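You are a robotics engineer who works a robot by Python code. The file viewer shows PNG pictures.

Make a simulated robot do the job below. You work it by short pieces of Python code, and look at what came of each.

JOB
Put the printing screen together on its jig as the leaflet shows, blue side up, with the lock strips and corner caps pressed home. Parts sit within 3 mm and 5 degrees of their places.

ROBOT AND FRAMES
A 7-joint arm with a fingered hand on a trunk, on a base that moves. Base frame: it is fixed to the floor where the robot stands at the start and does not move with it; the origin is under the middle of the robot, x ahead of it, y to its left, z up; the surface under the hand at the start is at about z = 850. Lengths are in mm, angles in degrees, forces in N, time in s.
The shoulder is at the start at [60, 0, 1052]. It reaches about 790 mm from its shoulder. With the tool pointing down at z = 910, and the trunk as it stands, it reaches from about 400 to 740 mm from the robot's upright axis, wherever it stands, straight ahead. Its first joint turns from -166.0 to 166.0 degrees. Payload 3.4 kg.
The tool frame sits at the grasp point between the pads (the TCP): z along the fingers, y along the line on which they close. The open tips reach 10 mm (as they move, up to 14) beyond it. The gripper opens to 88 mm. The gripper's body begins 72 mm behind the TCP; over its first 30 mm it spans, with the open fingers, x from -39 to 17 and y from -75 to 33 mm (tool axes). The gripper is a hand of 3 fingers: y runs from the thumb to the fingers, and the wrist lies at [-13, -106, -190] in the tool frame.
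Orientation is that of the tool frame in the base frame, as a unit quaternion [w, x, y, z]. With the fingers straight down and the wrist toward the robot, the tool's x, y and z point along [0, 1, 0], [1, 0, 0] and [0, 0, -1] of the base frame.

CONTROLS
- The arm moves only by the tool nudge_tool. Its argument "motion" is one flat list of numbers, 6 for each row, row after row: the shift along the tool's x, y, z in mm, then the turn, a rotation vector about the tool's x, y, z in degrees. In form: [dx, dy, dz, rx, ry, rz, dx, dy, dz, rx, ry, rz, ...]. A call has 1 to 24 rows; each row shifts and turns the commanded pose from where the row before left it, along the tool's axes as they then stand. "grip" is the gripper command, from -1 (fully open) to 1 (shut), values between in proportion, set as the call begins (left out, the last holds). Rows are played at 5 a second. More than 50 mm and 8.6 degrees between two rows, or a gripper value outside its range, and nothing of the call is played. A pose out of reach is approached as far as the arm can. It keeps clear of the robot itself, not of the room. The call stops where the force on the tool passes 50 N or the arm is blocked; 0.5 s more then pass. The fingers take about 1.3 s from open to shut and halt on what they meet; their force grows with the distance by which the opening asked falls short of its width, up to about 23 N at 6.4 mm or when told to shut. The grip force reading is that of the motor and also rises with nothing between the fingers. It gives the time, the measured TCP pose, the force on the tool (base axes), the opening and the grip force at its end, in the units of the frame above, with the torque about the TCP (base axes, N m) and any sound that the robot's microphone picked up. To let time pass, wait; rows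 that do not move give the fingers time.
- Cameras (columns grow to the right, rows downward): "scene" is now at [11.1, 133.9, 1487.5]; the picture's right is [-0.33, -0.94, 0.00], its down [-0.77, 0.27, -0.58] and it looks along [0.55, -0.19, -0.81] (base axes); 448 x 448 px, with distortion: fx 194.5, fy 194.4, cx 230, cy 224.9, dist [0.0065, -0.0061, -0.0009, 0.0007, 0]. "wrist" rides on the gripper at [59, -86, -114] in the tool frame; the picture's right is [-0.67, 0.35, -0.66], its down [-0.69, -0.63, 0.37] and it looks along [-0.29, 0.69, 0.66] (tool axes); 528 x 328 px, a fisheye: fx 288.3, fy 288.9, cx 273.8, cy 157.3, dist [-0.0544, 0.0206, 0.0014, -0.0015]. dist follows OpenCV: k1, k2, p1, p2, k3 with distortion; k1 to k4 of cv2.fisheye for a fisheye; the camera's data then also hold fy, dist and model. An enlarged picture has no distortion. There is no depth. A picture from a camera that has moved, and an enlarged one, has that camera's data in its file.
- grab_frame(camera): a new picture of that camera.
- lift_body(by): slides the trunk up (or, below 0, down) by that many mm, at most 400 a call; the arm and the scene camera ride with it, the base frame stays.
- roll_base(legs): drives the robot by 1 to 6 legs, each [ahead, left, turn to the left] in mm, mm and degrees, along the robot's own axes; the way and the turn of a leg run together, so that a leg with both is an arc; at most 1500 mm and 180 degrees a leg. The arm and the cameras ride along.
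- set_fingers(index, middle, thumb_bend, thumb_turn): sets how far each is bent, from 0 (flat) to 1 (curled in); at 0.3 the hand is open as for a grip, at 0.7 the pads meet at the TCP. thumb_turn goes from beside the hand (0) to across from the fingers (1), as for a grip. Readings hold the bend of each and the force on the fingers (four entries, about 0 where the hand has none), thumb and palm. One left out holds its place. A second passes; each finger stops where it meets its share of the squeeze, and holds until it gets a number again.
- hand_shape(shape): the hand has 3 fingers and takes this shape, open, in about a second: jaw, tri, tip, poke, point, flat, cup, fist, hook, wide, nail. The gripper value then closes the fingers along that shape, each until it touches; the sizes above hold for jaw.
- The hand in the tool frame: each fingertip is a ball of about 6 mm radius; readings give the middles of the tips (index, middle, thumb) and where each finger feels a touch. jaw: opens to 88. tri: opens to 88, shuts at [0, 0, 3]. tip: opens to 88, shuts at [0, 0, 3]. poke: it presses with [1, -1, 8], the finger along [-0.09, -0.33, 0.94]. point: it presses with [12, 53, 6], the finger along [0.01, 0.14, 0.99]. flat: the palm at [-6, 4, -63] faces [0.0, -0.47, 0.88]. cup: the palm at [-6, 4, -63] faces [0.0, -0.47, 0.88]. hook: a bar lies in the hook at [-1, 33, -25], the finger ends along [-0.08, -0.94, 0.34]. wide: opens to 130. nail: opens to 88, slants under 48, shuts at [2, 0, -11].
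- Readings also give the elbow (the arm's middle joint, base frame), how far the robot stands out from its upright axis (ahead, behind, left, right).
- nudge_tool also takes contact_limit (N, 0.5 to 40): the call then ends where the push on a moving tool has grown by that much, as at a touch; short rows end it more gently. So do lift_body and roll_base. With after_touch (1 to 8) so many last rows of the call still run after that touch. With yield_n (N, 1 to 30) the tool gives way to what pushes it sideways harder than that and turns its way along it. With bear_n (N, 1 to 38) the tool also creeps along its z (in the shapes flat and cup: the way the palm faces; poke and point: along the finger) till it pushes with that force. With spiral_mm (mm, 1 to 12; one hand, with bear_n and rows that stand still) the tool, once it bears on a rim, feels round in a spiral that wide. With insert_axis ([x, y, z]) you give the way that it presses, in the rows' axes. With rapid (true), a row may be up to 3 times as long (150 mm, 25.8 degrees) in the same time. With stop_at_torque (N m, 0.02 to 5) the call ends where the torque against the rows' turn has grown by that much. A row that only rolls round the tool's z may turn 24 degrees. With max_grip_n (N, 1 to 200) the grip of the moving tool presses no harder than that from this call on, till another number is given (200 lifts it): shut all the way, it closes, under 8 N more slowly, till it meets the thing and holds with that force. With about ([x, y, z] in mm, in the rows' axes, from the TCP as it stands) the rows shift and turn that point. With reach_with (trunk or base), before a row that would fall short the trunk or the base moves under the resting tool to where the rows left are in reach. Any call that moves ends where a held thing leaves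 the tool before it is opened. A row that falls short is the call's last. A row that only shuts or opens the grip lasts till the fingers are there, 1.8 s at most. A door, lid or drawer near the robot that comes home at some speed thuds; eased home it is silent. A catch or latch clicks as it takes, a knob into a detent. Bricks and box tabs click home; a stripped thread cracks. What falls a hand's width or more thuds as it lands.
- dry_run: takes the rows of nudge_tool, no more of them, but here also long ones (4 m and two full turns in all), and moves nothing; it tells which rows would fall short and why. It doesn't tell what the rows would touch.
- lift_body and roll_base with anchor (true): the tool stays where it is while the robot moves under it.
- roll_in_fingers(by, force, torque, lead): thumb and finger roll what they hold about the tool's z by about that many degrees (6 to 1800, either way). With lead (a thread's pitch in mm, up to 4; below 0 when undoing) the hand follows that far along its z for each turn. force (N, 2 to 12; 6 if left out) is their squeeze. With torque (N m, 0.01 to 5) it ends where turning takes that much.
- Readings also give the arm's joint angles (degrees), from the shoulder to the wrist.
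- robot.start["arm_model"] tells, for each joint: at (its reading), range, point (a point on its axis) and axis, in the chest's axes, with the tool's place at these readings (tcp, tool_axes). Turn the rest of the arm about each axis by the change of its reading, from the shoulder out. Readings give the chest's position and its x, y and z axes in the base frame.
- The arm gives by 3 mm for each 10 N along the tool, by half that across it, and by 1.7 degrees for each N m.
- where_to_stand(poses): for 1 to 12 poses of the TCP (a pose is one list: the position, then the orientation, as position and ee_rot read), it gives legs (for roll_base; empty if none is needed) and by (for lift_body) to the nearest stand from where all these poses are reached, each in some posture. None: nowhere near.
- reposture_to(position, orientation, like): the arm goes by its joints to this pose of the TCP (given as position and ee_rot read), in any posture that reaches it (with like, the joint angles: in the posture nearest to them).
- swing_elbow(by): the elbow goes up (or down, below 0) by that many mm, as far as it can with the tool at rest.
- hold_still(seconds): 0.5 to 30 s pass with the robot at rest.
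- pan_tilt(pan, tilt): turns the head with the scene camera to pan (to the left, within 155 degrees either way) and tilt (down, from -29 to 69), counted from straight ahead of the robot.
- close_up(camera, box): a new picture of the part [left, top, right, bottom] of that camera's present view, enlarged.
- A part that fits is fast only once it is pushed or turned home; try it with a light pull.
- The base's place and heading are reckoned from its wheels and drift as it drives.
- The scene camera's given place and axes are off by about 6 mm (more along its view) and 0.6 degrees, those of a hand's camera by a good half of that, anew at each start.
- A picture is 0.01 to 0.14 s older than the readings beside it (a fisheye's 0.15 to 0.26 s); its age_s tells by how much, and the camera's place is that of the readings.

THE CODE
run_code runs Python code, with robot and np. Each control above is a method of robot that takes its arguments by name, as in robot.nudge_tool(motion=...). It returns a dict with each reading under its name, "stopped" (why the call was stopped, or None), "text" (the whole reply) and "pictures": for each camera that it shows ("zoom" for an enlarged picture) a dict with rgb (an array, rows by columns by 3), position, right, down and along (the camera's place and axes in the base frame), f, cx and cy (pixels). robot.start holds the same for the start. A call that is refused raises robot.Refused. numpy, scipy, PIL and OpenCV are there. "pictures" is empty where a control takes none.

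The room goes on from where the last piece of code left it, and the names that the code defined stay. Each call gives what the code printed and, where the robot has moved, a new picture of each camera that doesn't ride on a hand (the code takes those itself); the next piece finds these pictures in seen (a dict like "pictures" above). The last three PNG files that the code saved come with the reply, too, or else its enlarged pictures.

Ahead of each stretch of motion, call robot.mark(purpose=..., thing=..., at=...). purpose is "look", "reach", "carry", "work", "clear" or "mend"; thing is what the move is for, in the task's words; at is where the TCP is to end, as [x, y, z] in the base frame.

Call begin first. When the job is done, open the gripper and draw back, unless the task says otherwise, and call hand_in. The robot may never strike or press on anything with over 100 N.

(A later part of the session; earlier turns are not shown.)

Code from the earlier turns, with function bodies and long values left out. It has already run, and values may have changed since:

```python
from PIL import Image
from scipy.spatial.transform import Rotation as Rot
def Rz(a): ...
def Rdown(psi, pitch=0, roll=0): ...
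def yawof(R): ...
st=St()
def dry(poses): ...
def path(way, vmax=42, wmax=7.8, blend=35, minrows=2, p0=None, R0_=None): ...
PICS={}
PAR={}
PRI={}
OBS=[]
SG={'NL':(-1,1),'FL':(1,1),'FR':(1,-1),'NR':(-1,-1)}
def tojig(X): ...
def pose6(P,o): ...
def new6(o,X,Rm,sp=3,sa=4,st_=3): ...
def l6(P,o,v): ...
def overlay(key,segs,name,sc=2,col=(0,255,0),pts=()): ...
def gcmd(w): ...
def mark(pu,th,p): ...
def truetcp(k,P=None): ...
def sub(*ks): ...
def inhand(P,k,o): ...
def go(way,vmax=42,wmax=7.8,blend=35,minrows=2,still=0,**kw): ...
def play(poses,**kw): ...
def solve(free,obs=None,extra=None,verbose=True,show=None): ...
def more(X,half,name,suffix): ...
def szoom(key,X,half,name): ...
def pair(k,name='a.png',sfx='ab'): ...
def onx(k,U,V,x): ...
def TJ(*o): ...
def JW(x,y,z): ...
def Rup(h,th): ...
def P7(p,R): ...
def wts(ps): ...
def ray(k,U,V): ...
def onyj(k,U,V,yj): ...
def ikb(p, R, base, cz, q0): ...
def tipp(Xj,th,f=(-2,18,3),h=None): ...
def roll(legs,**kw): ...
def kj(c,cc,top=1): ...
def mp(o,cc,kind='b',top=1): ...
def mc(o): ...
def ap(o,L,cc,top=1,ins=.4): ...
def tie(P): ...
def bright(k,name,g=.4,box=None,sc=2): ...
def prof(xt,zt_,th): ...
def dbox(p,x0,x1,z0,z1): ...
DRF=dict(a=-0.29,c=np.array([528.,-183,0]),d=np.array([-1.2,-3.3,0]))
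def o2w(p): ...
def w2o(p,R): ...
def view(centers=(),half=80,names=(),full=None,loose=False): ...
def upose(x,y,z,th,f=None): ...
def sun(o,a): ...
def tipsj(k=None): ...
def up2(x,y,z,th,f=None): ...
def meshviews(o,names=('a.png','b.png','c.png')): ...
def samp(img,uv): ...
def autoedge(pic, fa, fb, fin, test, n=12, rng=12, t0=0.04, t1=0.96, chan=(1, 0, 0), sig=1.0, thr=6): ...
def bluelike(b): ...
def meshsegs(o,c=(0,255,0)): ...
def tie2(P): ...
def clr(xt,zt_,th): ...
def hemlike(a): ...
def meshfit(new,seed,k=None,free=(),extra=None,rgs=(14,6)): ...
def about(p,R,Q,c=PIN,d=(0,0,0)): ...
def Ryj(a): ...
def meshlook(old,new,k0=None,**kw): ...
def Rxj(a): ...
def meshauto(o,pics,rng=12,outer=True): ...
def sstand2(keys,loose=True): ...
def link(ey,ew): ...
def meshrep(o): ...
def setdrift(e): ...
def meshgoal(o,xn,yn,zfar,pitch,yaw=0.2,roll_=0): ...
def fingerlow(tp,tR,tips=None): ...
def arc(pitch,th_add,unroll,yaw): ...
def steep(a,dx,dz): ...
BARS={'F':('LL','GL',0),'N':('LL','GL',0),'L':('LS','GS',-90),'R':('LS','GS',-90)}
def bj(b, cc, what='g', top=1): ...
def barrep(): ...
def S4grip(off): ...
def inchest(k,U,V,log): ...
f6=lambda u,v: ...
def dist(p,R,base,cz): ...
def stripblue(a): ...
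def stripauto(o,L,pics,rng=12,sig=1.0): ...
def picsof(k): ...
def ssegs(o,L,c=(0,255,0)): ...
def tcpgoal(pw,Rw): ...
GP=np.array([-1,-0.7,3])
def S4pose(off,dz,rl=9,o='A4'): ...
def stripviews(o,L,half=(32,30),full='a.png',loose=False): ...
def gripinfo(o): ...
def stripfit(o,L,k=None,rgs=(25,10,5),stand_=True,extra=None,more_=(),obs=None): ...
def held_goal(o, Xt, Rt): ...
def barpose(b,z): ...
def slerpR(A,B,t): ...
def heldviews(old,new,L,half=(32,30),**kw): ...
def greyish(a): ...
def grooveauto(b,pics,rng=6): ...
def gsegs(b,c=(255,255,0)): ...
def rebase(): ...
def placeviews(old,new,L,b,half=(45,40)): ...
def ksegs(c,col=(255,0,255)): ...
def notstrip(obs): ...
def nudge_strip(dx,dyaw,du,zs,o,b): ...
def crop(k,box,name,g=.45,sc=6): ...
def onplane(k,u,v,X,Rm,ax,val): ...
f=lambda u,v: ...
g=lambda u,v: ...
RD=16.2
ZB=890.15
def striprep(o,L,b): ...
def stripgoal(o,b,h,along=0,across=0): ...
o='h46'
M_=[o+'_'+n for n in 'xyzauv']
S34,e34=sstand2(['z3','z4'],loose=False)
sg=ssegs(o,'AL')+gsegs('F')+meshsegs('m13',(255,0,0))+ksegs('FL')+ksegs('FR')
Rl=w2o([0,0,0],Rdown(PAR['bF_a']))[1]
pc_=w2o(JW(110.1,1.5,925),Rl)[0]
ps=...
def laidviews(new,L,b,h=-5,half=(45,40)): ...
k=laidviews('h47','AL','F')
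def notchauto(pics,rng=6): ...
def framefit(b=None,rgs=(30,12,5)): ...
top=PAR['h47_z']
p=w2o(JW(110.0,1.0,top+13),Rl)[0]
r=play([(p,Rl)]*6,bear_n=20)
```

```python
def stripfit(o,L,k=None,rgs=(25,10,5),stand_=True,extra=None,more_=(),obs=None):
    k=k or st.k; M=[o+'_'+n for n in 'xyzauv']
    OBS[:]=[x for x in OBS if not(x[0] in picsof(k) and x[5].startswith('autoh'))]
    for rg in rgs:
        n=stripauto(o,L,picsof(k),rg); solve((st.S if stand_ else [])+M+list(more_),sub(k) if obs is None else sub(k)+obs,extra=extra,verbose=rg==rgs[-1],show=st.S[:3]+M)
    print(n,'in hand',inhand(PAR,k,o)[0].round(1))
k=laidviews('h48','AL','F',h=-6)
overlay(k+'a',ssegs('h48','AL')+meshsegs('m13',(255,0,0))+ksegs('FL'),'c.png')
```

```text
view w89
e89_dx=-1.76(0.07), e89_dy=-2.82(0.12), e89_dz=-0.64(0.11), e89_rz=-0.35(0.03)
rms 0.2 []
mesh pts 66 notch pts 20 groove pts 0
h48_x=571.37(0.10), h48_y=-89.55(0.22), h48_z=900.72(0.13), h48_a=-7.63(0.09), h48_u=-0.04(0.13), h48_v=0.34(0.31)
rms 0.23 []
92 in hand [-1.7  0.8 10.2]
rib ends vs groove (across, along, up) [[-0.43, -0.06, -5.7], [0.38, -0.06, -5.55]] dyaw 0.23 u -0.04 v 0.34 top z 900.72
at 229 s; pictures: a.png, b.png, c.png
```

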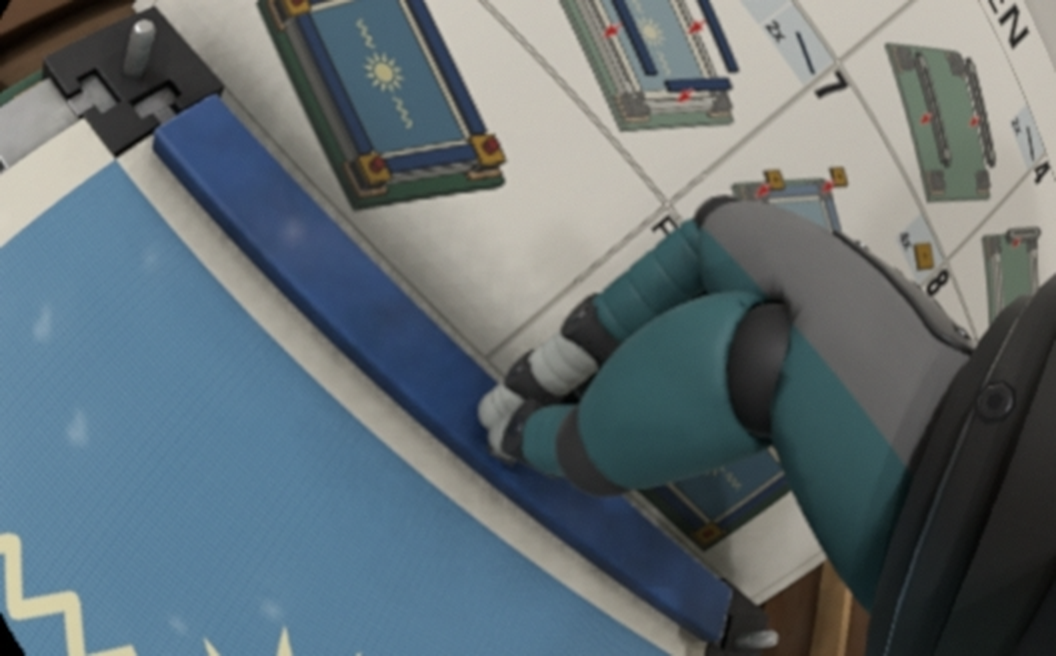

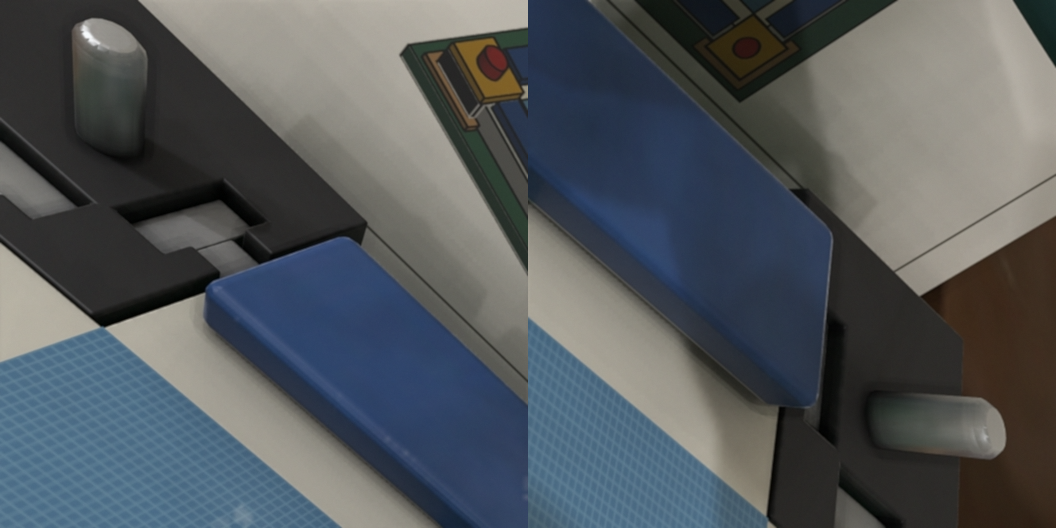

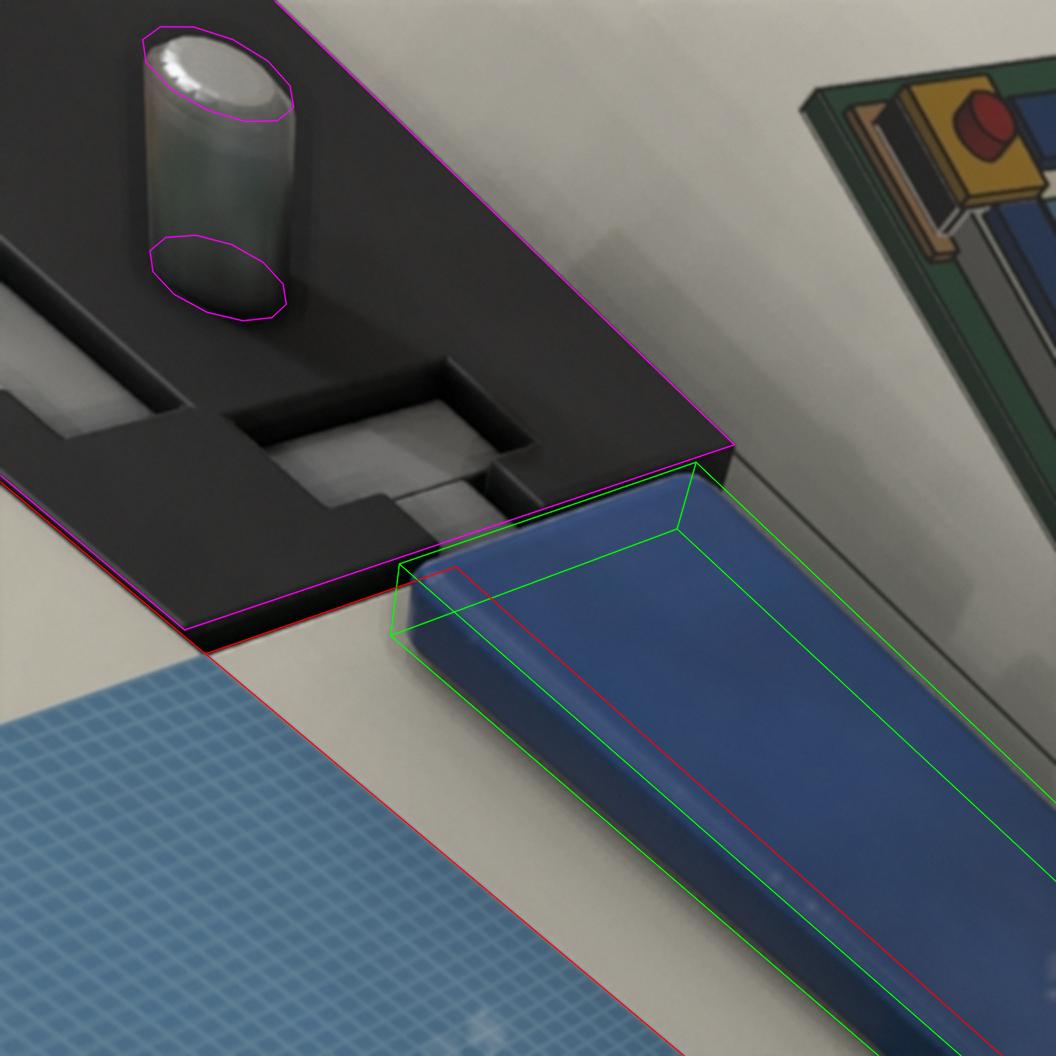

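```python
for o in ['A1','A2','A3','A4']:
    X,Rm=pose6(PAR,o); print(o,X.round(1),tojig(X).round(1),[round(PAR[o+'_'+n],2) for n in 'auv'])
print(BARS, DRF, GP, ZB, RD)
barrep()
print({k:round(v,2) for k,v in PAR.items() if not(k[0]=='e' and '_' in k) and '_' not in k})
print({k:round(v,2) for k,v in PAR.items() if k[0] in 'kp' and '_' in k and k[1] in 'FN1234'})
print(st.last['text'])
```

```text
A1 [ 455.4 -462.9  876.2] [  48.1 -385.9  876.2] [-7.83, -0.0, -0.0]
A2 [ 357.1 -449.1  875.8] [ -51.1 -386.2  875.8] [-8.53, -0.02, -0.0]
A3 [ 307.6 -441.9  875.8] [-101.1 -386.1  875.8] [-8.62, -0.02, -0.0]
A4 [ 482.7 -673.1  864.8] [ 104.8 -590.3  864.8] [-107.35, -0.04, 0.0]
{'F': ('LL', 'GL', 0), 'N': ('LL', 'GL', 0), 'L': ('LS', 'GS', -90), 'R': ('LS', 'GS', -90)} {'a': -0.37361144184048733, 'c': array([ 571.3, -105.7,    0. ]), 'd': array([-1.9, -3.3,  0. ])} [-1.  -0.7  3. ] 890.15 16.2
F [110.14, 0.04] 0.26
N [-110.46, -0.52] 0.17
L [-0.01, 150.28] 0.36
R [-0.12, -150.91] 0.3
{'zt': 858.55, 'ba': 43.51, 'bh': 23.87, 'sh': 17.46, 'so': -0.1, 'pa': 43.82, 'pt': 7.34, 'zj': 868.46, 'Lx': 220.18, 'Ly': 299.79, 'hp': 22.72, 'rw': 6.61, 'rh': 4.88, 'nw': 5.93, 'LL': 254.72, 'LS': 174.74, 'BW': 29.65, 'BH': 21.15, 'GL': 203.53, 'GS': 123.68, 'GW': 8.05, 'TN': 6.86, 'TL': 6.49, 'TW': 14.63, 'TT': 6.02, 'TZ': -0.01, 'TB': 5.61, 's1': 9.29, 's2': 17.12, 's3': 8.16, 's4': 4.17, 'MW': 174.19, 'ML': 254.36, 'MH': 17.46, 'MT': 1.57, 'AW': 23.71, 'AH': 7.87, 'AL': 246.93, 'AS': 166.6, 'SUN': 38.13, 'SUNx': 0.29, 'SUNy': 0.14, 'AR': 1.2}
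{'p1_x': 483.33, 'p1_y': 193.72, 'p1_a': -7.99, 'p2_x': 494.39, 'p2_y': 270.99, 'p2_a': -7.97, 'p3_x': 573.48, 'p3_y': 356.64, 'p3_a': 8.22, 'p4_x': 505.06, 'p4_y': 401.7, 'p4_a': 42.6, 'kNL_x': 373.96, 'kNL_y': 89.83, 'kNL_a': -7.87, 'kFL_x': 592.15, 'kFL_y': 59.16, 'kFL_a': -97.97, 'kFR_x': 550.22, 'kFR_y': -237.72, 'kFR_a': 171.63, 'kNR_x': 331.92, 'kNR_y': -207.42, 'kNR_a': 82.11}
time: 228.6
position: [572.9, -84.9, 911.4]
ee_rot: [0.001, 0.75, 0.662, 0.004]
contact_force: [-6.1, 2.4, 18.1]
mean force: [-4.36, 0.04, 14.24]
torque: [0.02, 0.17, -0.02]
gripper_width: 0.3
grasp_force: 12.2
shape: jaw
bend: [0.71, 0.71, 0.7, 1.0]
finger forces: [0.0, 0.0, 0.0, 0.1, 35.3, 0.1]
fingertips: [[2.7, -0.7, 1.3], [-8.2, 1.6, 3.1], [-3.8, -4.2, 1.9]]
touch: [-, -, [-1.1, -5.0, 6.4]]
joint angles: [36.6, 7.6, 58.8, 118.9, -34.0, 23.8, 38.6]
elbow: [187.2, -131.1, 1239.9]
joints allow a turn about the tool's z of: [150.0, 0.0]
trunk travel left (down, up): [-457.0, 133.0]
robot x, y, heading: [76.6, -89.8, -16.0]
stands out: [512.0, 267.0, 281.0, 275.0]
chest position: [75.8, -90.3, 982.3]
chest axes: [[0.9619, -0.2734, 0.0024], [0.2734, 0.9619, -0.0003], [-0.0023, 0.001, 1.0]]
head pan, tilt: [-19.3, 54.3]
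heard: snap
at 229 s; pictures: none, as the robot has not moved
```

```python
S=robot.grab_frame(camera='scene')['pictures']['scene']
im=Image.fromarray(np.asarray(S['rgb']).astype('uint8')).resize((896,896),Image.LANCZOS); im.save('a.png')
szoom('s230a',JW(-20,-380,876),60,'b.png')
```

```text
at 229 s; pictures: a.png, b.png
```

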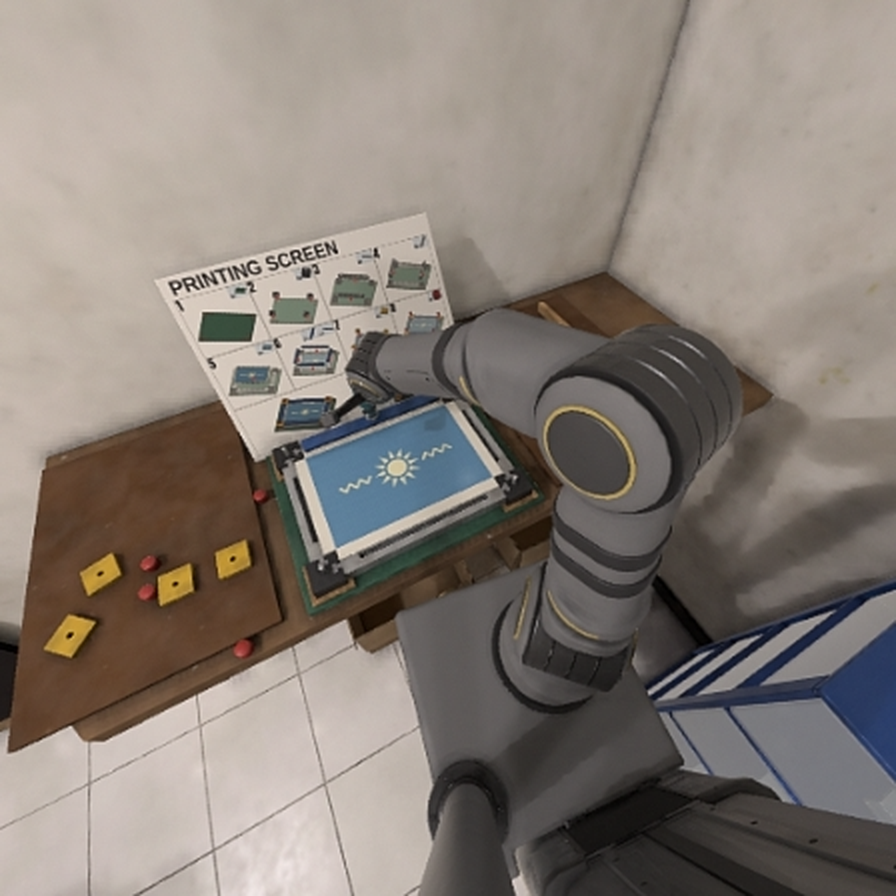

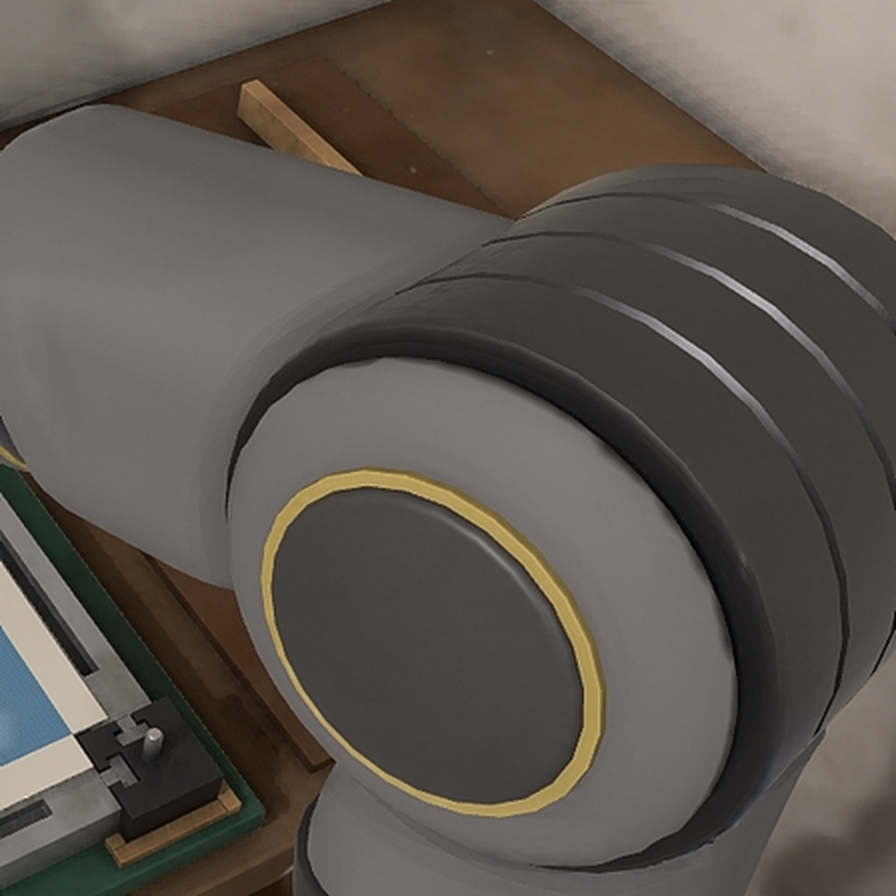

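```python
def spose(o,dz,psi=None):
    X,Rm=pose6(PAR,o); R=Rdown(PAR[o+'_a'] if psi is None else psi); return X+[0,0,dz]-R@GP,R
rebase(); print(st.cp,st.p)
pg,Rg=w2o(*spose('A2',26))
up=st.cp+[0,0,40]
way=[(up,st.cR),(np.r_[pg[:2],950],Rg),(pg,Rg)]
ps=path(way); print(len(ps),dry(ps))
base=(-379,-70,-16)
print(dist(pg,Rg,base,983))
XR,RR=barpose('R',ZB+RD+6); XL,RL=barpose('L',ZB+RD+6)
for nm,X,psi in (('R',XR,-98),('R',XR,82),('L',XL,-98),('L',XL,82)):
    R=Rdown(psi); p=X-R@GP; print(nm,psi,dist(p,R,base,983),dry([(np.r_[pg[:2],950],Rg),(p+[0,0,40],slerpR(Rg,R,1)),(p,R)]).replace('\n',' ')[:400])
```

```text
[572.5 -84.4 910.9] [572.9 -84.9 911.4]
14 every row is in reach
fingertips at the last pose, as now bent (base frame): [[359.0, -444.0, 898.0], [359.0, -456.0, 897.0], [355.0, -449.0, 898.0]]
375
R -98 332 every row is in reach fingertips at the last pose, as now bent (base frame): [[444.0, -225.0, 908.0], [431.0, -225.0, 907.0], [438.0, -221.0, 908.0]]
R 82 395 every row is in reach fingertips at the last pose, as now bent (base frame): [[436.0, -224.0, 908.0], [448.0, -224.0, 907.0], [441.0, -228.0, 908.0]]
L -98 470 every row is in reach fingertips at the last pose, as now bent (base frame): [[488.0, 73.0, 908.0], [476.0, 73.0, 907.0], [482.0, 77.0, 908.0]]
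L 82 374 every row is in reach fingertips at the last pose, as now bent (base frame): [[480.0, 74.0, 908.0], [492.0, 74.0, 907.0], [485.0, 70.0, 908.0]]
at 229 s; pictures: scene
```

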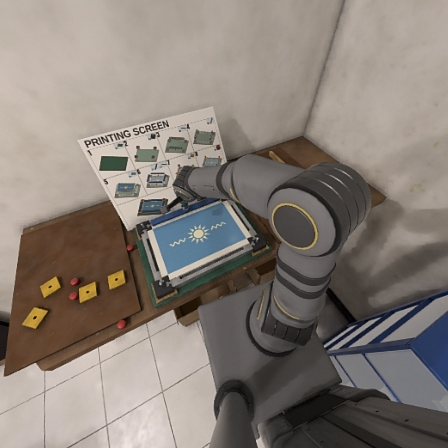

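```python
mark('clear','long lock strip',st.cp+[0,0,20])
play([(st.cp+[0,0,8],st.cR),(st.cp+[0,0,22],st.cR)])
mark('reach','short lock strip',pg)
go([(up,st.cR),(np.r_[pg[:2],950],Rg),(pg,Rg)],grip=gcmd(40))
print(st.last['joint angles'])
for n in 'xyzauv': PRI['A2_'+n]=(PAR['A2_'+n],1.5 if n in 'xy' else .5)
k=stripviews('A2','AS',half=(40,40)); overlay(k,ssegs('A2','AS')+ssegs('A3','AS')+ssegs('A1','AL'),'a.png'); pair(k,'b.png')
```

```text
t 229.6 stop: None | p [572.5 -87.3 927.1] yaw -7.2 tz [0.2 0.1] | F [-0.2, 0.0, 0.5] T [0.0, 0.0, 0.0] w 0.3 g 11.6 | cmd-meas [-0.   2.9  5.8]
    ["joints allow a turn about the tool's z of: [130.0, 0.0]"]
t 233.6 stop: None | p [ 360.9 -447.   901.2] yaw -8.4 tz [-0.3 -0.2] | F [-0.1, 0.4, 0.6] T [0.02, 0.01, 0.0] w 37.5 g 0.1 | cmd-meas [1.2 0.8 3.6]
    ["joints allow a turn about the tool's z of: [30.0, -140.0]"]
[50.4, 10.0, -4.5, 113.5, 46.7, 47.8, -92.2]
view w90
at 234 s; pictures: scene, a.png, b.png
```

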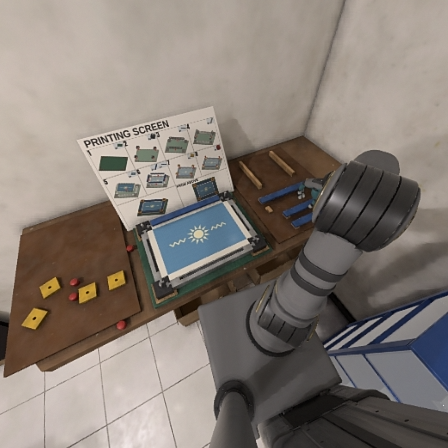

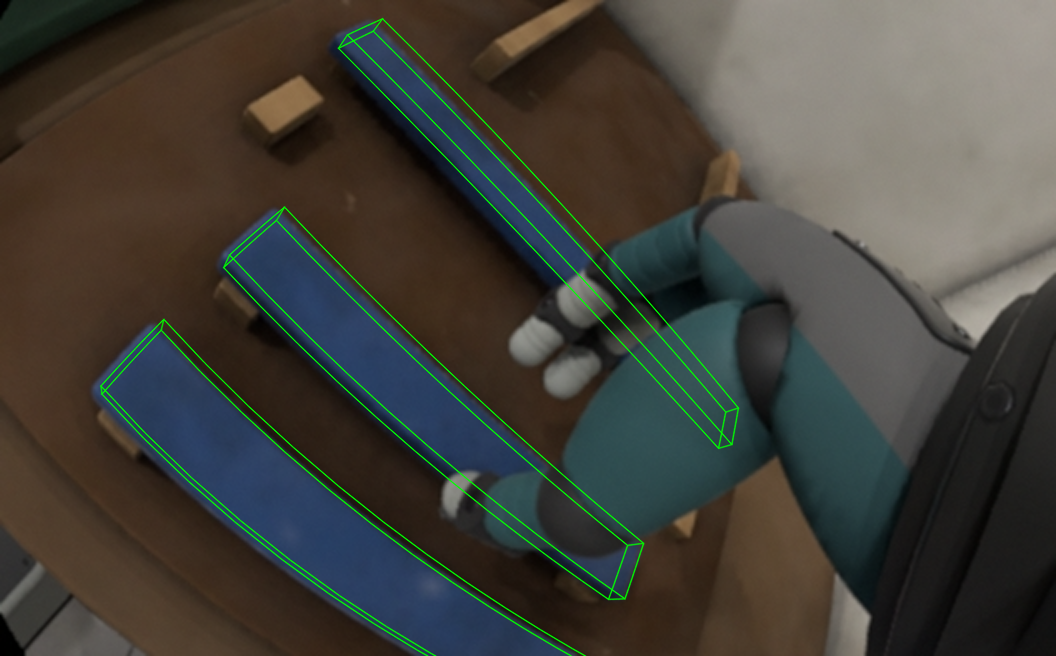

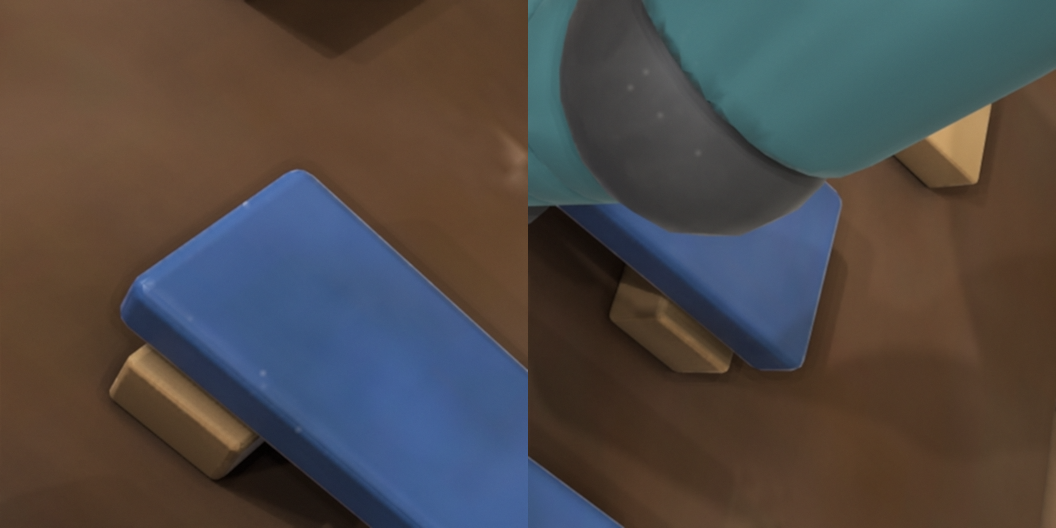

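```python
more(l6(PAR,'A3',[0,PAR['AS']/2-8,-2]),45,None,'d'); more(l6(PAR,'A1',[0,PAR['AL']/2-8,-2]),35,None,'e')
k=st.k
for o,sp in (('A2',1.0),('A3',1.0),('A1',6)):
    for n in 'xyzauv': PRI[o+'_'+n]=(PAR[o+'_'+n],sp if n in 'xy' else (.4 if n=='z' else (sp*.4 if n=='a' else .1)))
for rg in (25,12,5):
    n=[stripauto(o,L,picsof(k),rg) for o,L in (('A2','AS'),('A3','AS'),('A1','AL'))]
    solve(st.S+[o+'_'+n for o in ('A1','A2','A3') for n in 'xyza'],sub(k),verbose=rg==5)
print(n)
for o in ['A1','A2','A3']:
    X,Rm=pose6(PAR,o); print(o,X.round(1),tojig(X).round(1),[round(PAR[o+'_'+n],2) for n in 'auv'])
gripinfo('A2'); print(inhand(PAR,k,'A2')[0]); print(truetcp(k)[0],o2w(st.p))
overlay(k,ssegs('A2','AS')+ssegs('A3','AS')+ssegs('A1','AL'),'a.png')
```

```text
e90_dx=-2.73(0.71), e90_dy=-3.46(0.67), e90_dz=-0.96(0.44), A1_x=447.38(0.91), A1_y=-461.97(0.71), A1_z=876.46(0.38), A1_a=-8.96(0.21), A2_x=356.30(0.71), A2_y=-449.08(0.67), A2_z=876.55(0.44), A2_a=-8.18(0.10), A3_x=308.10(0.71), A3_y=-441.37(0.68), A3_z=873.04(0.58), A3_a=-8.23(0.10)
rms 0.36 []
[69, 50, 35]
A1 [ 447.4 -462.   876.5] [  40.1 -386.2  876.5] [-8.96, -0.0, -0.0]
A2 [ 356.3 -449.1  876.6] [ -51.9 -386.3  876.6] [-8.18, -0.02, -0.0]
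A3 [ 308.1 -441.4  873. ] [-100.7 -385.5  873. ] [-8.23, -0.02, -0.0]
tips in part frame [[26.4, 3.4, 19.8], [25.4, -12.5, 18.9], [-24.9, -2.0, 21.1]]
[ 1.9 -0.9 23.2]
[ 357.  -451.   899.8] [ 356.8 -449.   901.2]
at 234 s; pictures: a.png
```

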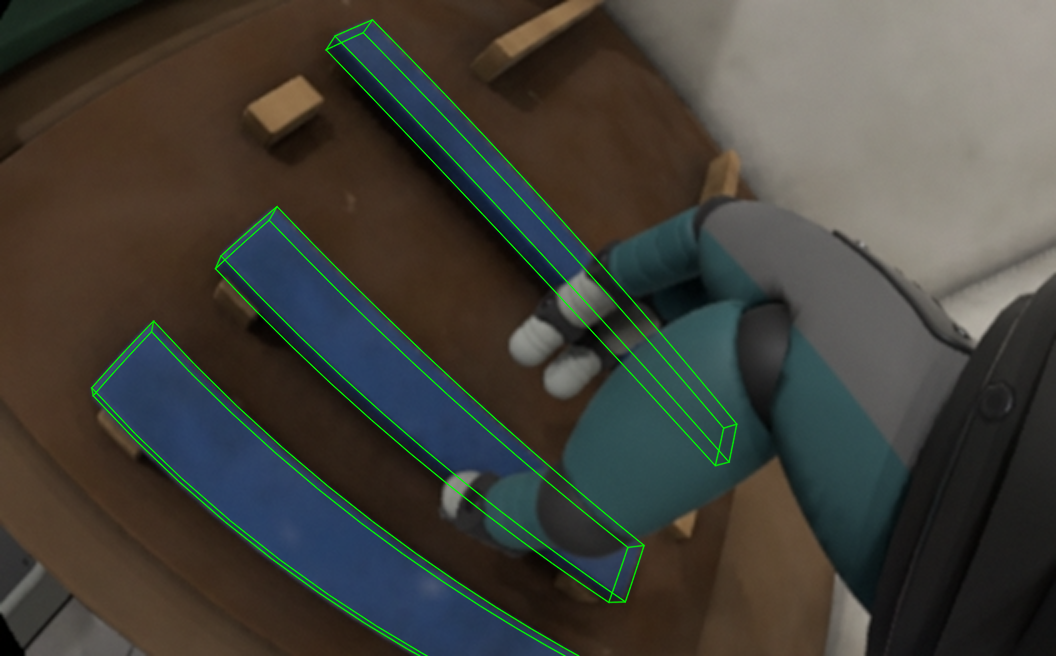

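```python
rebase()
pg,Rg=w2o(*spose('A2',-3.2)); print(pg-st.cp)
mark('reach','short lock strip',pg)
r=go([(pg,Rg)],vmax=14,contact_limit=5)
print(st.last['fingertips'])
if not r['stopped']:
    r=play([(st.cp,st.cR)],grip=1,max_grip_n=12); print(st.last['fingertips'],st.last['finger forces'],st.last['touch'])
    X,Rm=pose6(PAR,'A2'); new6('B2',X,Rm,sp=3,sa=3,st_=3)
    k=stripviews('B2','AS',half=(40,40)); stripfit('B2','AS',stand_=False); gripinfo('B2'); overlay(k,ssegs('B2','AS'),'a.png'); pair(k,'b.png')
```

```text
[  0.1   2.8 -23.5]
t 235.1 stop: None | p [ 359.5 -445.1  876.1] yaw -7.9 tz [0.  0.2] | F [0.6, -0.2, -0.9] T [0.0, 0.02, -0.02] w 37.5 g 0.1 | cmd-meas [ 1.7 -1.1  0.3]
    ["joints allow a turn about the tool's z of: [30.0, -150.0]"]
[[5.5, 25.4, 3.3], [-10.4, 24.6, 4.3], [-0.4, -25.8, 2.3]]
t 236.7 stop: None | p [ 359.5 -445.4  876.2] yaw -7.7 tz [0.  0.2] | F [0.1, 0.3, 0.1] T [0.0, 0.02, 0.01] w 18.2 g 11.4 | cmd-meas [ 1.7 -0.8  0.2]
    ['mean force: [-0.16, 0.2, 0.25]', 'touch: [[4.6, 9.0, 2.9], [-9.1, 9.9, 2.0], [-0.3, -13.5, 2.7]]', "joints allow a turn about the tool's z of: [30.0, -150.0]"]
[[5.5, 13.4, 4.0], [-8.8, 13.5, 2.5], [0.0, -17.7, 2.3]] [7.7, 3.9, 0.0, 0.1, 11.6, 0.1] [[4.6, 9.0, 2.9], [-9.1, 9.9, 2.0], [-0.3, -13.5, 2.7]]
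view w91
B2_x=352.83(0.09), B2_y=-448.78(0.07), B2_z=877.79(0.16), B2_a=-5.40(0.09), B2_u=-0.18(0.15), B2_v=0.34(0.39)
rms 0.32 []
66 in hand [-2.1 -2.5 -1.2]
tips in part frame [[16.3, 6.8, -5.0], [15.7, -7.5, -3.6], [-15.0, 2.8, -3.6]]
at 237 s; pictures: scene, a.png, b.png
```

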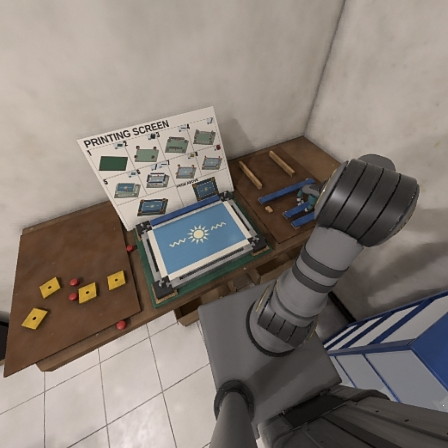

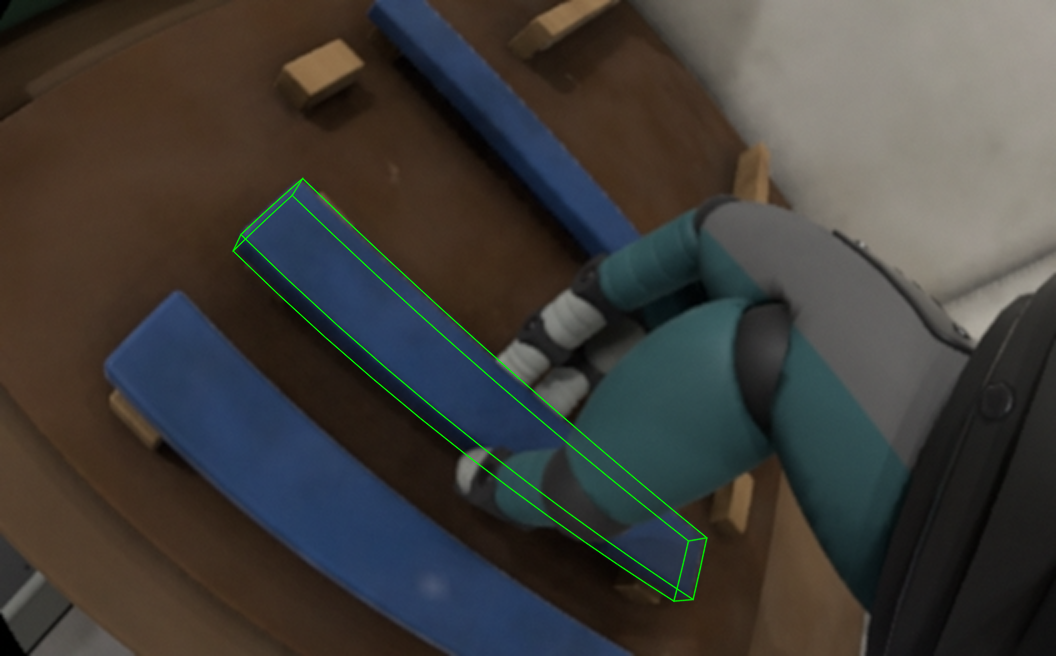

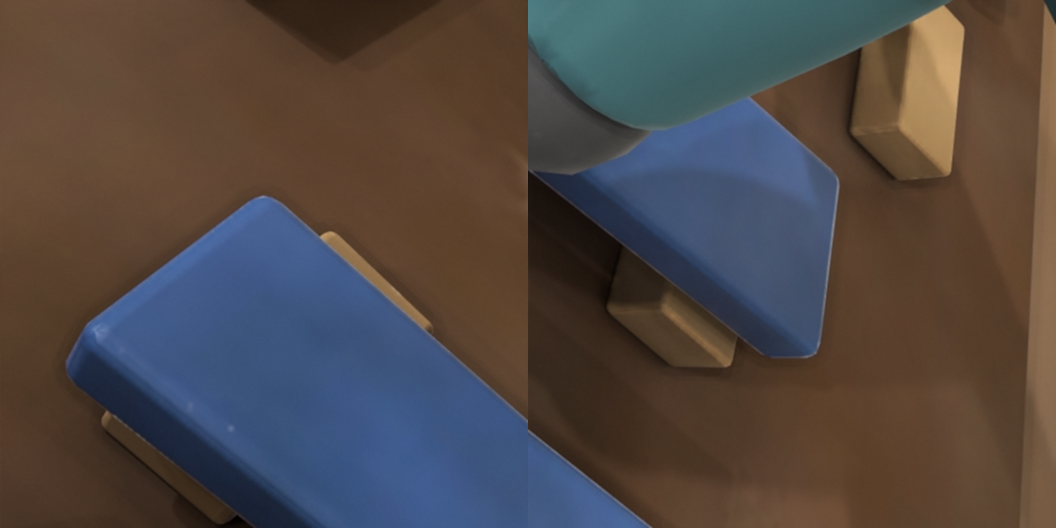

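```python
def hovergoal(o,b,h,psi):
    X,Rt=barpose(b,ZB+RD+h); a,A=inhand(PAR,st.k,o)
    best=min((Rt,Rt@Rz(180)),key=lambda Q:np.linalg.norm(Rot.from_matrix(Rdown(psi).T@Q@A.T).as_rotvec()))
    return held_goal(o,X,best)
rebase()
pg,Rg=hovergoal('B2','R',8,-98); print(pg,yawof(Rg))
way=[(st.cp+[0,0,45],st.cR),(np.r_[st.cp[:2]*.7+pg[:2]*.3,950],slerpR(st.cR,Rg,.3)),(np.r_[pg[:2],948],Rg),(pg,Rg)]
ps=path(way,blend=20); print(len(ps),dry(ps))
a,A=inhand(PAR,st.k,'B2')
for p,R in ps:
    X=o2w(p)+R@a; Rm=R@A
    print(tojig(X+Rm@[0,83,-16]).round(),tojig(X+Rm@[0,-83,-16]).round())
```

```text
[ 445.  -223.7  913.2] -100.14396315218828
16 every row is in reach
fingertips at the last pose, as now bent (base frame): [[448.0, -237.0, 911.0], [434.0, -235.0, 911.0], [449.0, -205.0, 911.0]]
[ -60. -304.  876.] [ -51. -469.  876.]
[ -58. -301.  903.] [ -52. -467.  904.]
[ -44. -284.  915.] [ -58. -449.  915.]
[ -29. -267.  922.] [ -64. -429.  923.]
[ -15. -251.  930.] [ -70. -407.  930.]
[  -1. -236.  935.] [ -76. -384.  935.]
[  13. -222.  935.] [ -81. -358.  935.]
[  26. -210.  934.] [ -85. -333.  935.]
[  38. -198.  934.] [ -88. -306.  935.]
[  49. -188.  934.] [ -90. -278.  934.]
[  59. -178.  934.] [ -91. -249.  934.]
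[  68. -169.  934.] [ -90. -220.  934.]
[  75. -161.  933.] [ -88. -191.  934.]
[  81. -153.  932.] [ -85. -161.  932.]
[  83. -150.  913.] [ -83. -152.  913.]
[  83. -150.  898.] [ -83. -152.  898.]
at 237 s; pictures: scene
```

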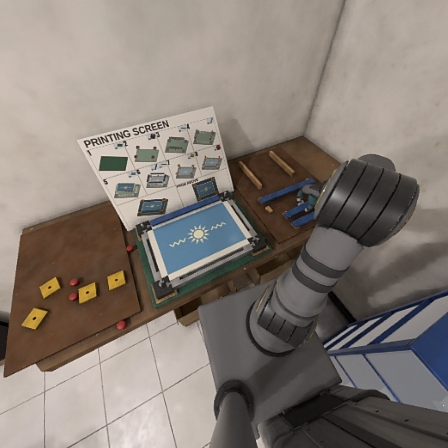

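```python
mark('carry','short lock strip',pg)
r=play(ps); print(r['joint angles'])
k=placeviews('B2','C2','AS','R'); framefit('R'); stripfit('C2','AS',stand_=False); striprep('C2','AS','R'); gripinfo('C2')
overlay(k,ssegs('C2','AS')+gsegs('R')+ksegs('FR')+ksegs('NR'),'a.png'); pair(k,'b.png','ab'); pair(k,'c.png','de')
```

```text
t 240.7 stop: None | p [ 445.5 -223.1  912.9] yaw -100.2 tz [ 0.2 -0.2] | F [0.8, 0.5, -0.2] T [0.0, 0.01, 0.02] w 17.4 g 12.3 | cmd-meas [-0.5 -0.6  0.3]
    ['touch: [[5.0, 9.6, 3.1], [-9.0, 8.9, 2.8], [1.7, -13.9, 2.7]]', "joints allow a turn about the tool's z of: [130.0, -250.0]"]
[86.8, -51.1, 80.0, 122.6, 16.4, 59.2, 69.7]
view w92
e92_dx=-1.67(0.05), e92_dy=-1.60(0.06), e92_dz=-0.51(0.13), e92_rz=-0.39(0.03)
rms 0.28 []
mesh pts 60 notch pts 9 groove pts 1
C2_x=442.84(0.08), C2_y=-221.94(0.09), C2_z=913.22(0.14), C2_a=-101.32(0.08), C2_u=0.12(0.13), C2_v=-0.23(0.28)
rms 0.49 [('w92d', 'autoC2', [-2.9, 0.0]), ('w92d', 'autoC2', [-3.2, 0.0]), ('w92d', 'autoC2', [-3.2, 0.0])]
83 in hand [-1.7 -2.6 -0.9]
rib ends vs groove (across, along, up) [[2.09, 2.12, 7.0], [-5.34, 2.35, 6.75]] dyaw -3.50 u 0.12 v -0.23 top z 913.22
tips in part frame [[15.9, 7.4, -4.9], [15.2, -7.6, -3.7], [-15.2, 2.3, -3.8]]
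at 241 s; pictures: scene, a.png, b.png, c.png
```

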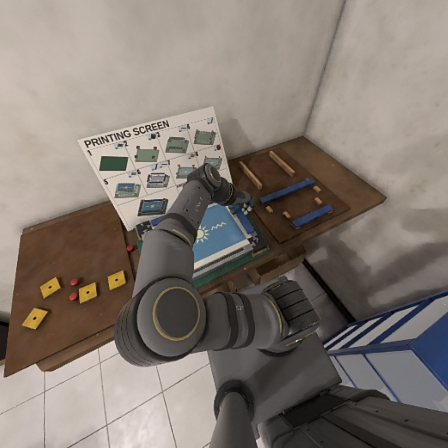

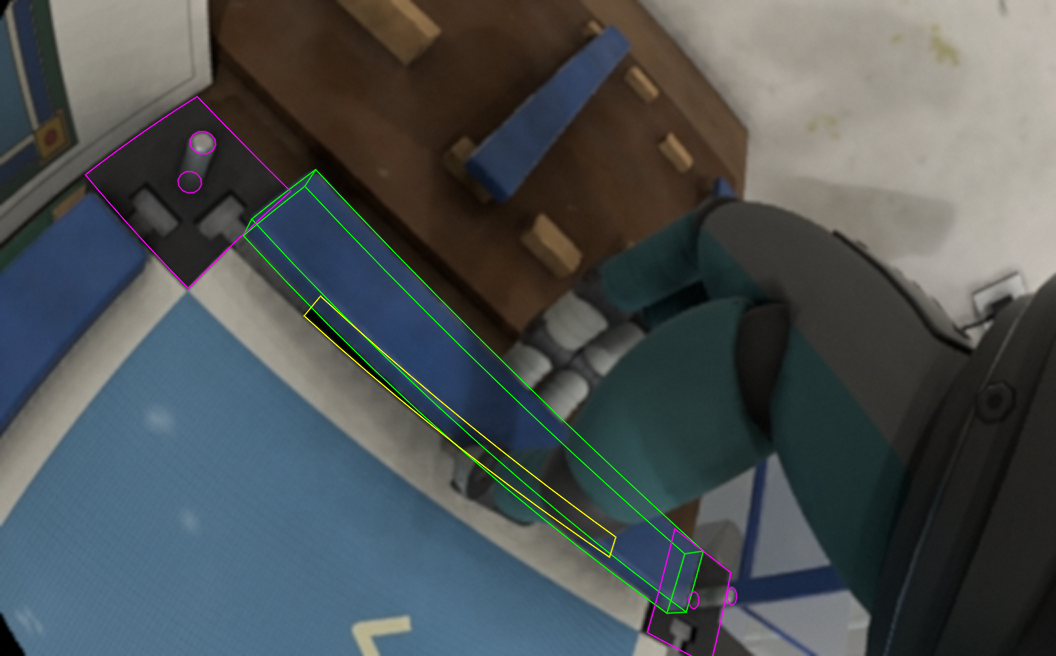

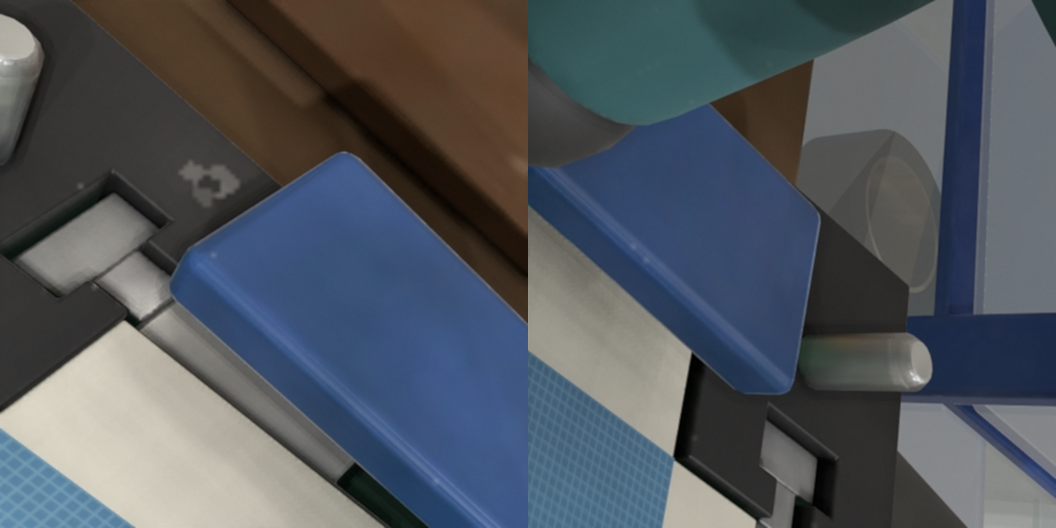

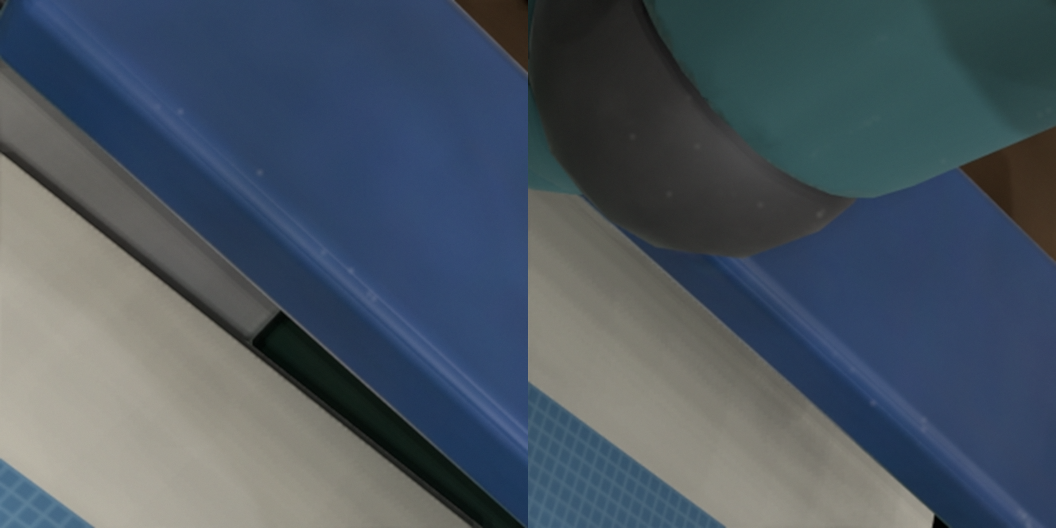

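```python
rebase()
pg,Rg=stripgoal('C2','R',2.5); print(pg-st.cp)
mark('carry','short lock strip',pg)
r=go([(pg,Rg)],vmax=10,wmax=2,contact_limit=4)
k=placeviews('C2','D2','AS','R'); framefit('R'); stripfit('D2','AS',stand_=False); striprep('D2','AS','R'); gripinfo('D2')
overlay(k,ssegs('D2','AS')+gsegs('R')+ksegs('FR')+ksegs('NR'),'a.png'); pair(k,'b.png','ab'); pair(k,'c.png','de')
```

```text
[-2.2 -1.3 -4.4]
t 241.7 stop: None | p [ 443.6 -223.4  909.7] yaw -96.9 tz [-0.1 -0.1] | F [-0.3, 0.2, -0.9] T [0.04, 0.0, -0.02] w 17.4 g 11.8 | cmd-meas [ 0.8 -0.2 -1.8]
    ['touch: [[4.8, 10.2, 3.5], [-8.7, 9.0, 2.9], [0.9, -14.5, 3.1]]', "joints allow a turn about the tool's z of: [130.0, -240.0]"]
view w93
e93_dx=-2.88(0.06), e93_dy=-2.28(0.07), e93_dz=-0.89(0.13), e93_rz=-0.77(0.04)
rms 0.28 []
mesh pts 55 notch pts 9 groove pts 0
D2_x=439.40(0.06), D2_y=-223.14(0.08), D2_z=909.31(0.12), D2_a=-98.27(0.07), D2_u=-0.04(0.11), D2_v=-0.20(0.27)
rms 0.56 [('w93d', 'autoD2', [-5.1, 0.0]), ('w93d', 'autoD2', [-5.1, 0.0])]
100 in hand [-1.8 -2.7 -1. ]
rib ends vs groove (across, along, up) [[0.51, -1.06, 2.92], [-0.46, -1.05, 2.99]] dyaw -0.46 u -0.04 v -0.20 top z 909.31
tips in part frame [[16.0, 7.5, -5.0], [15.3, -7.5, -3.8], [-15.2, 2.5, -3.8]]
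at 242 s; pictures: scene, a.png, b.png, c.png
```

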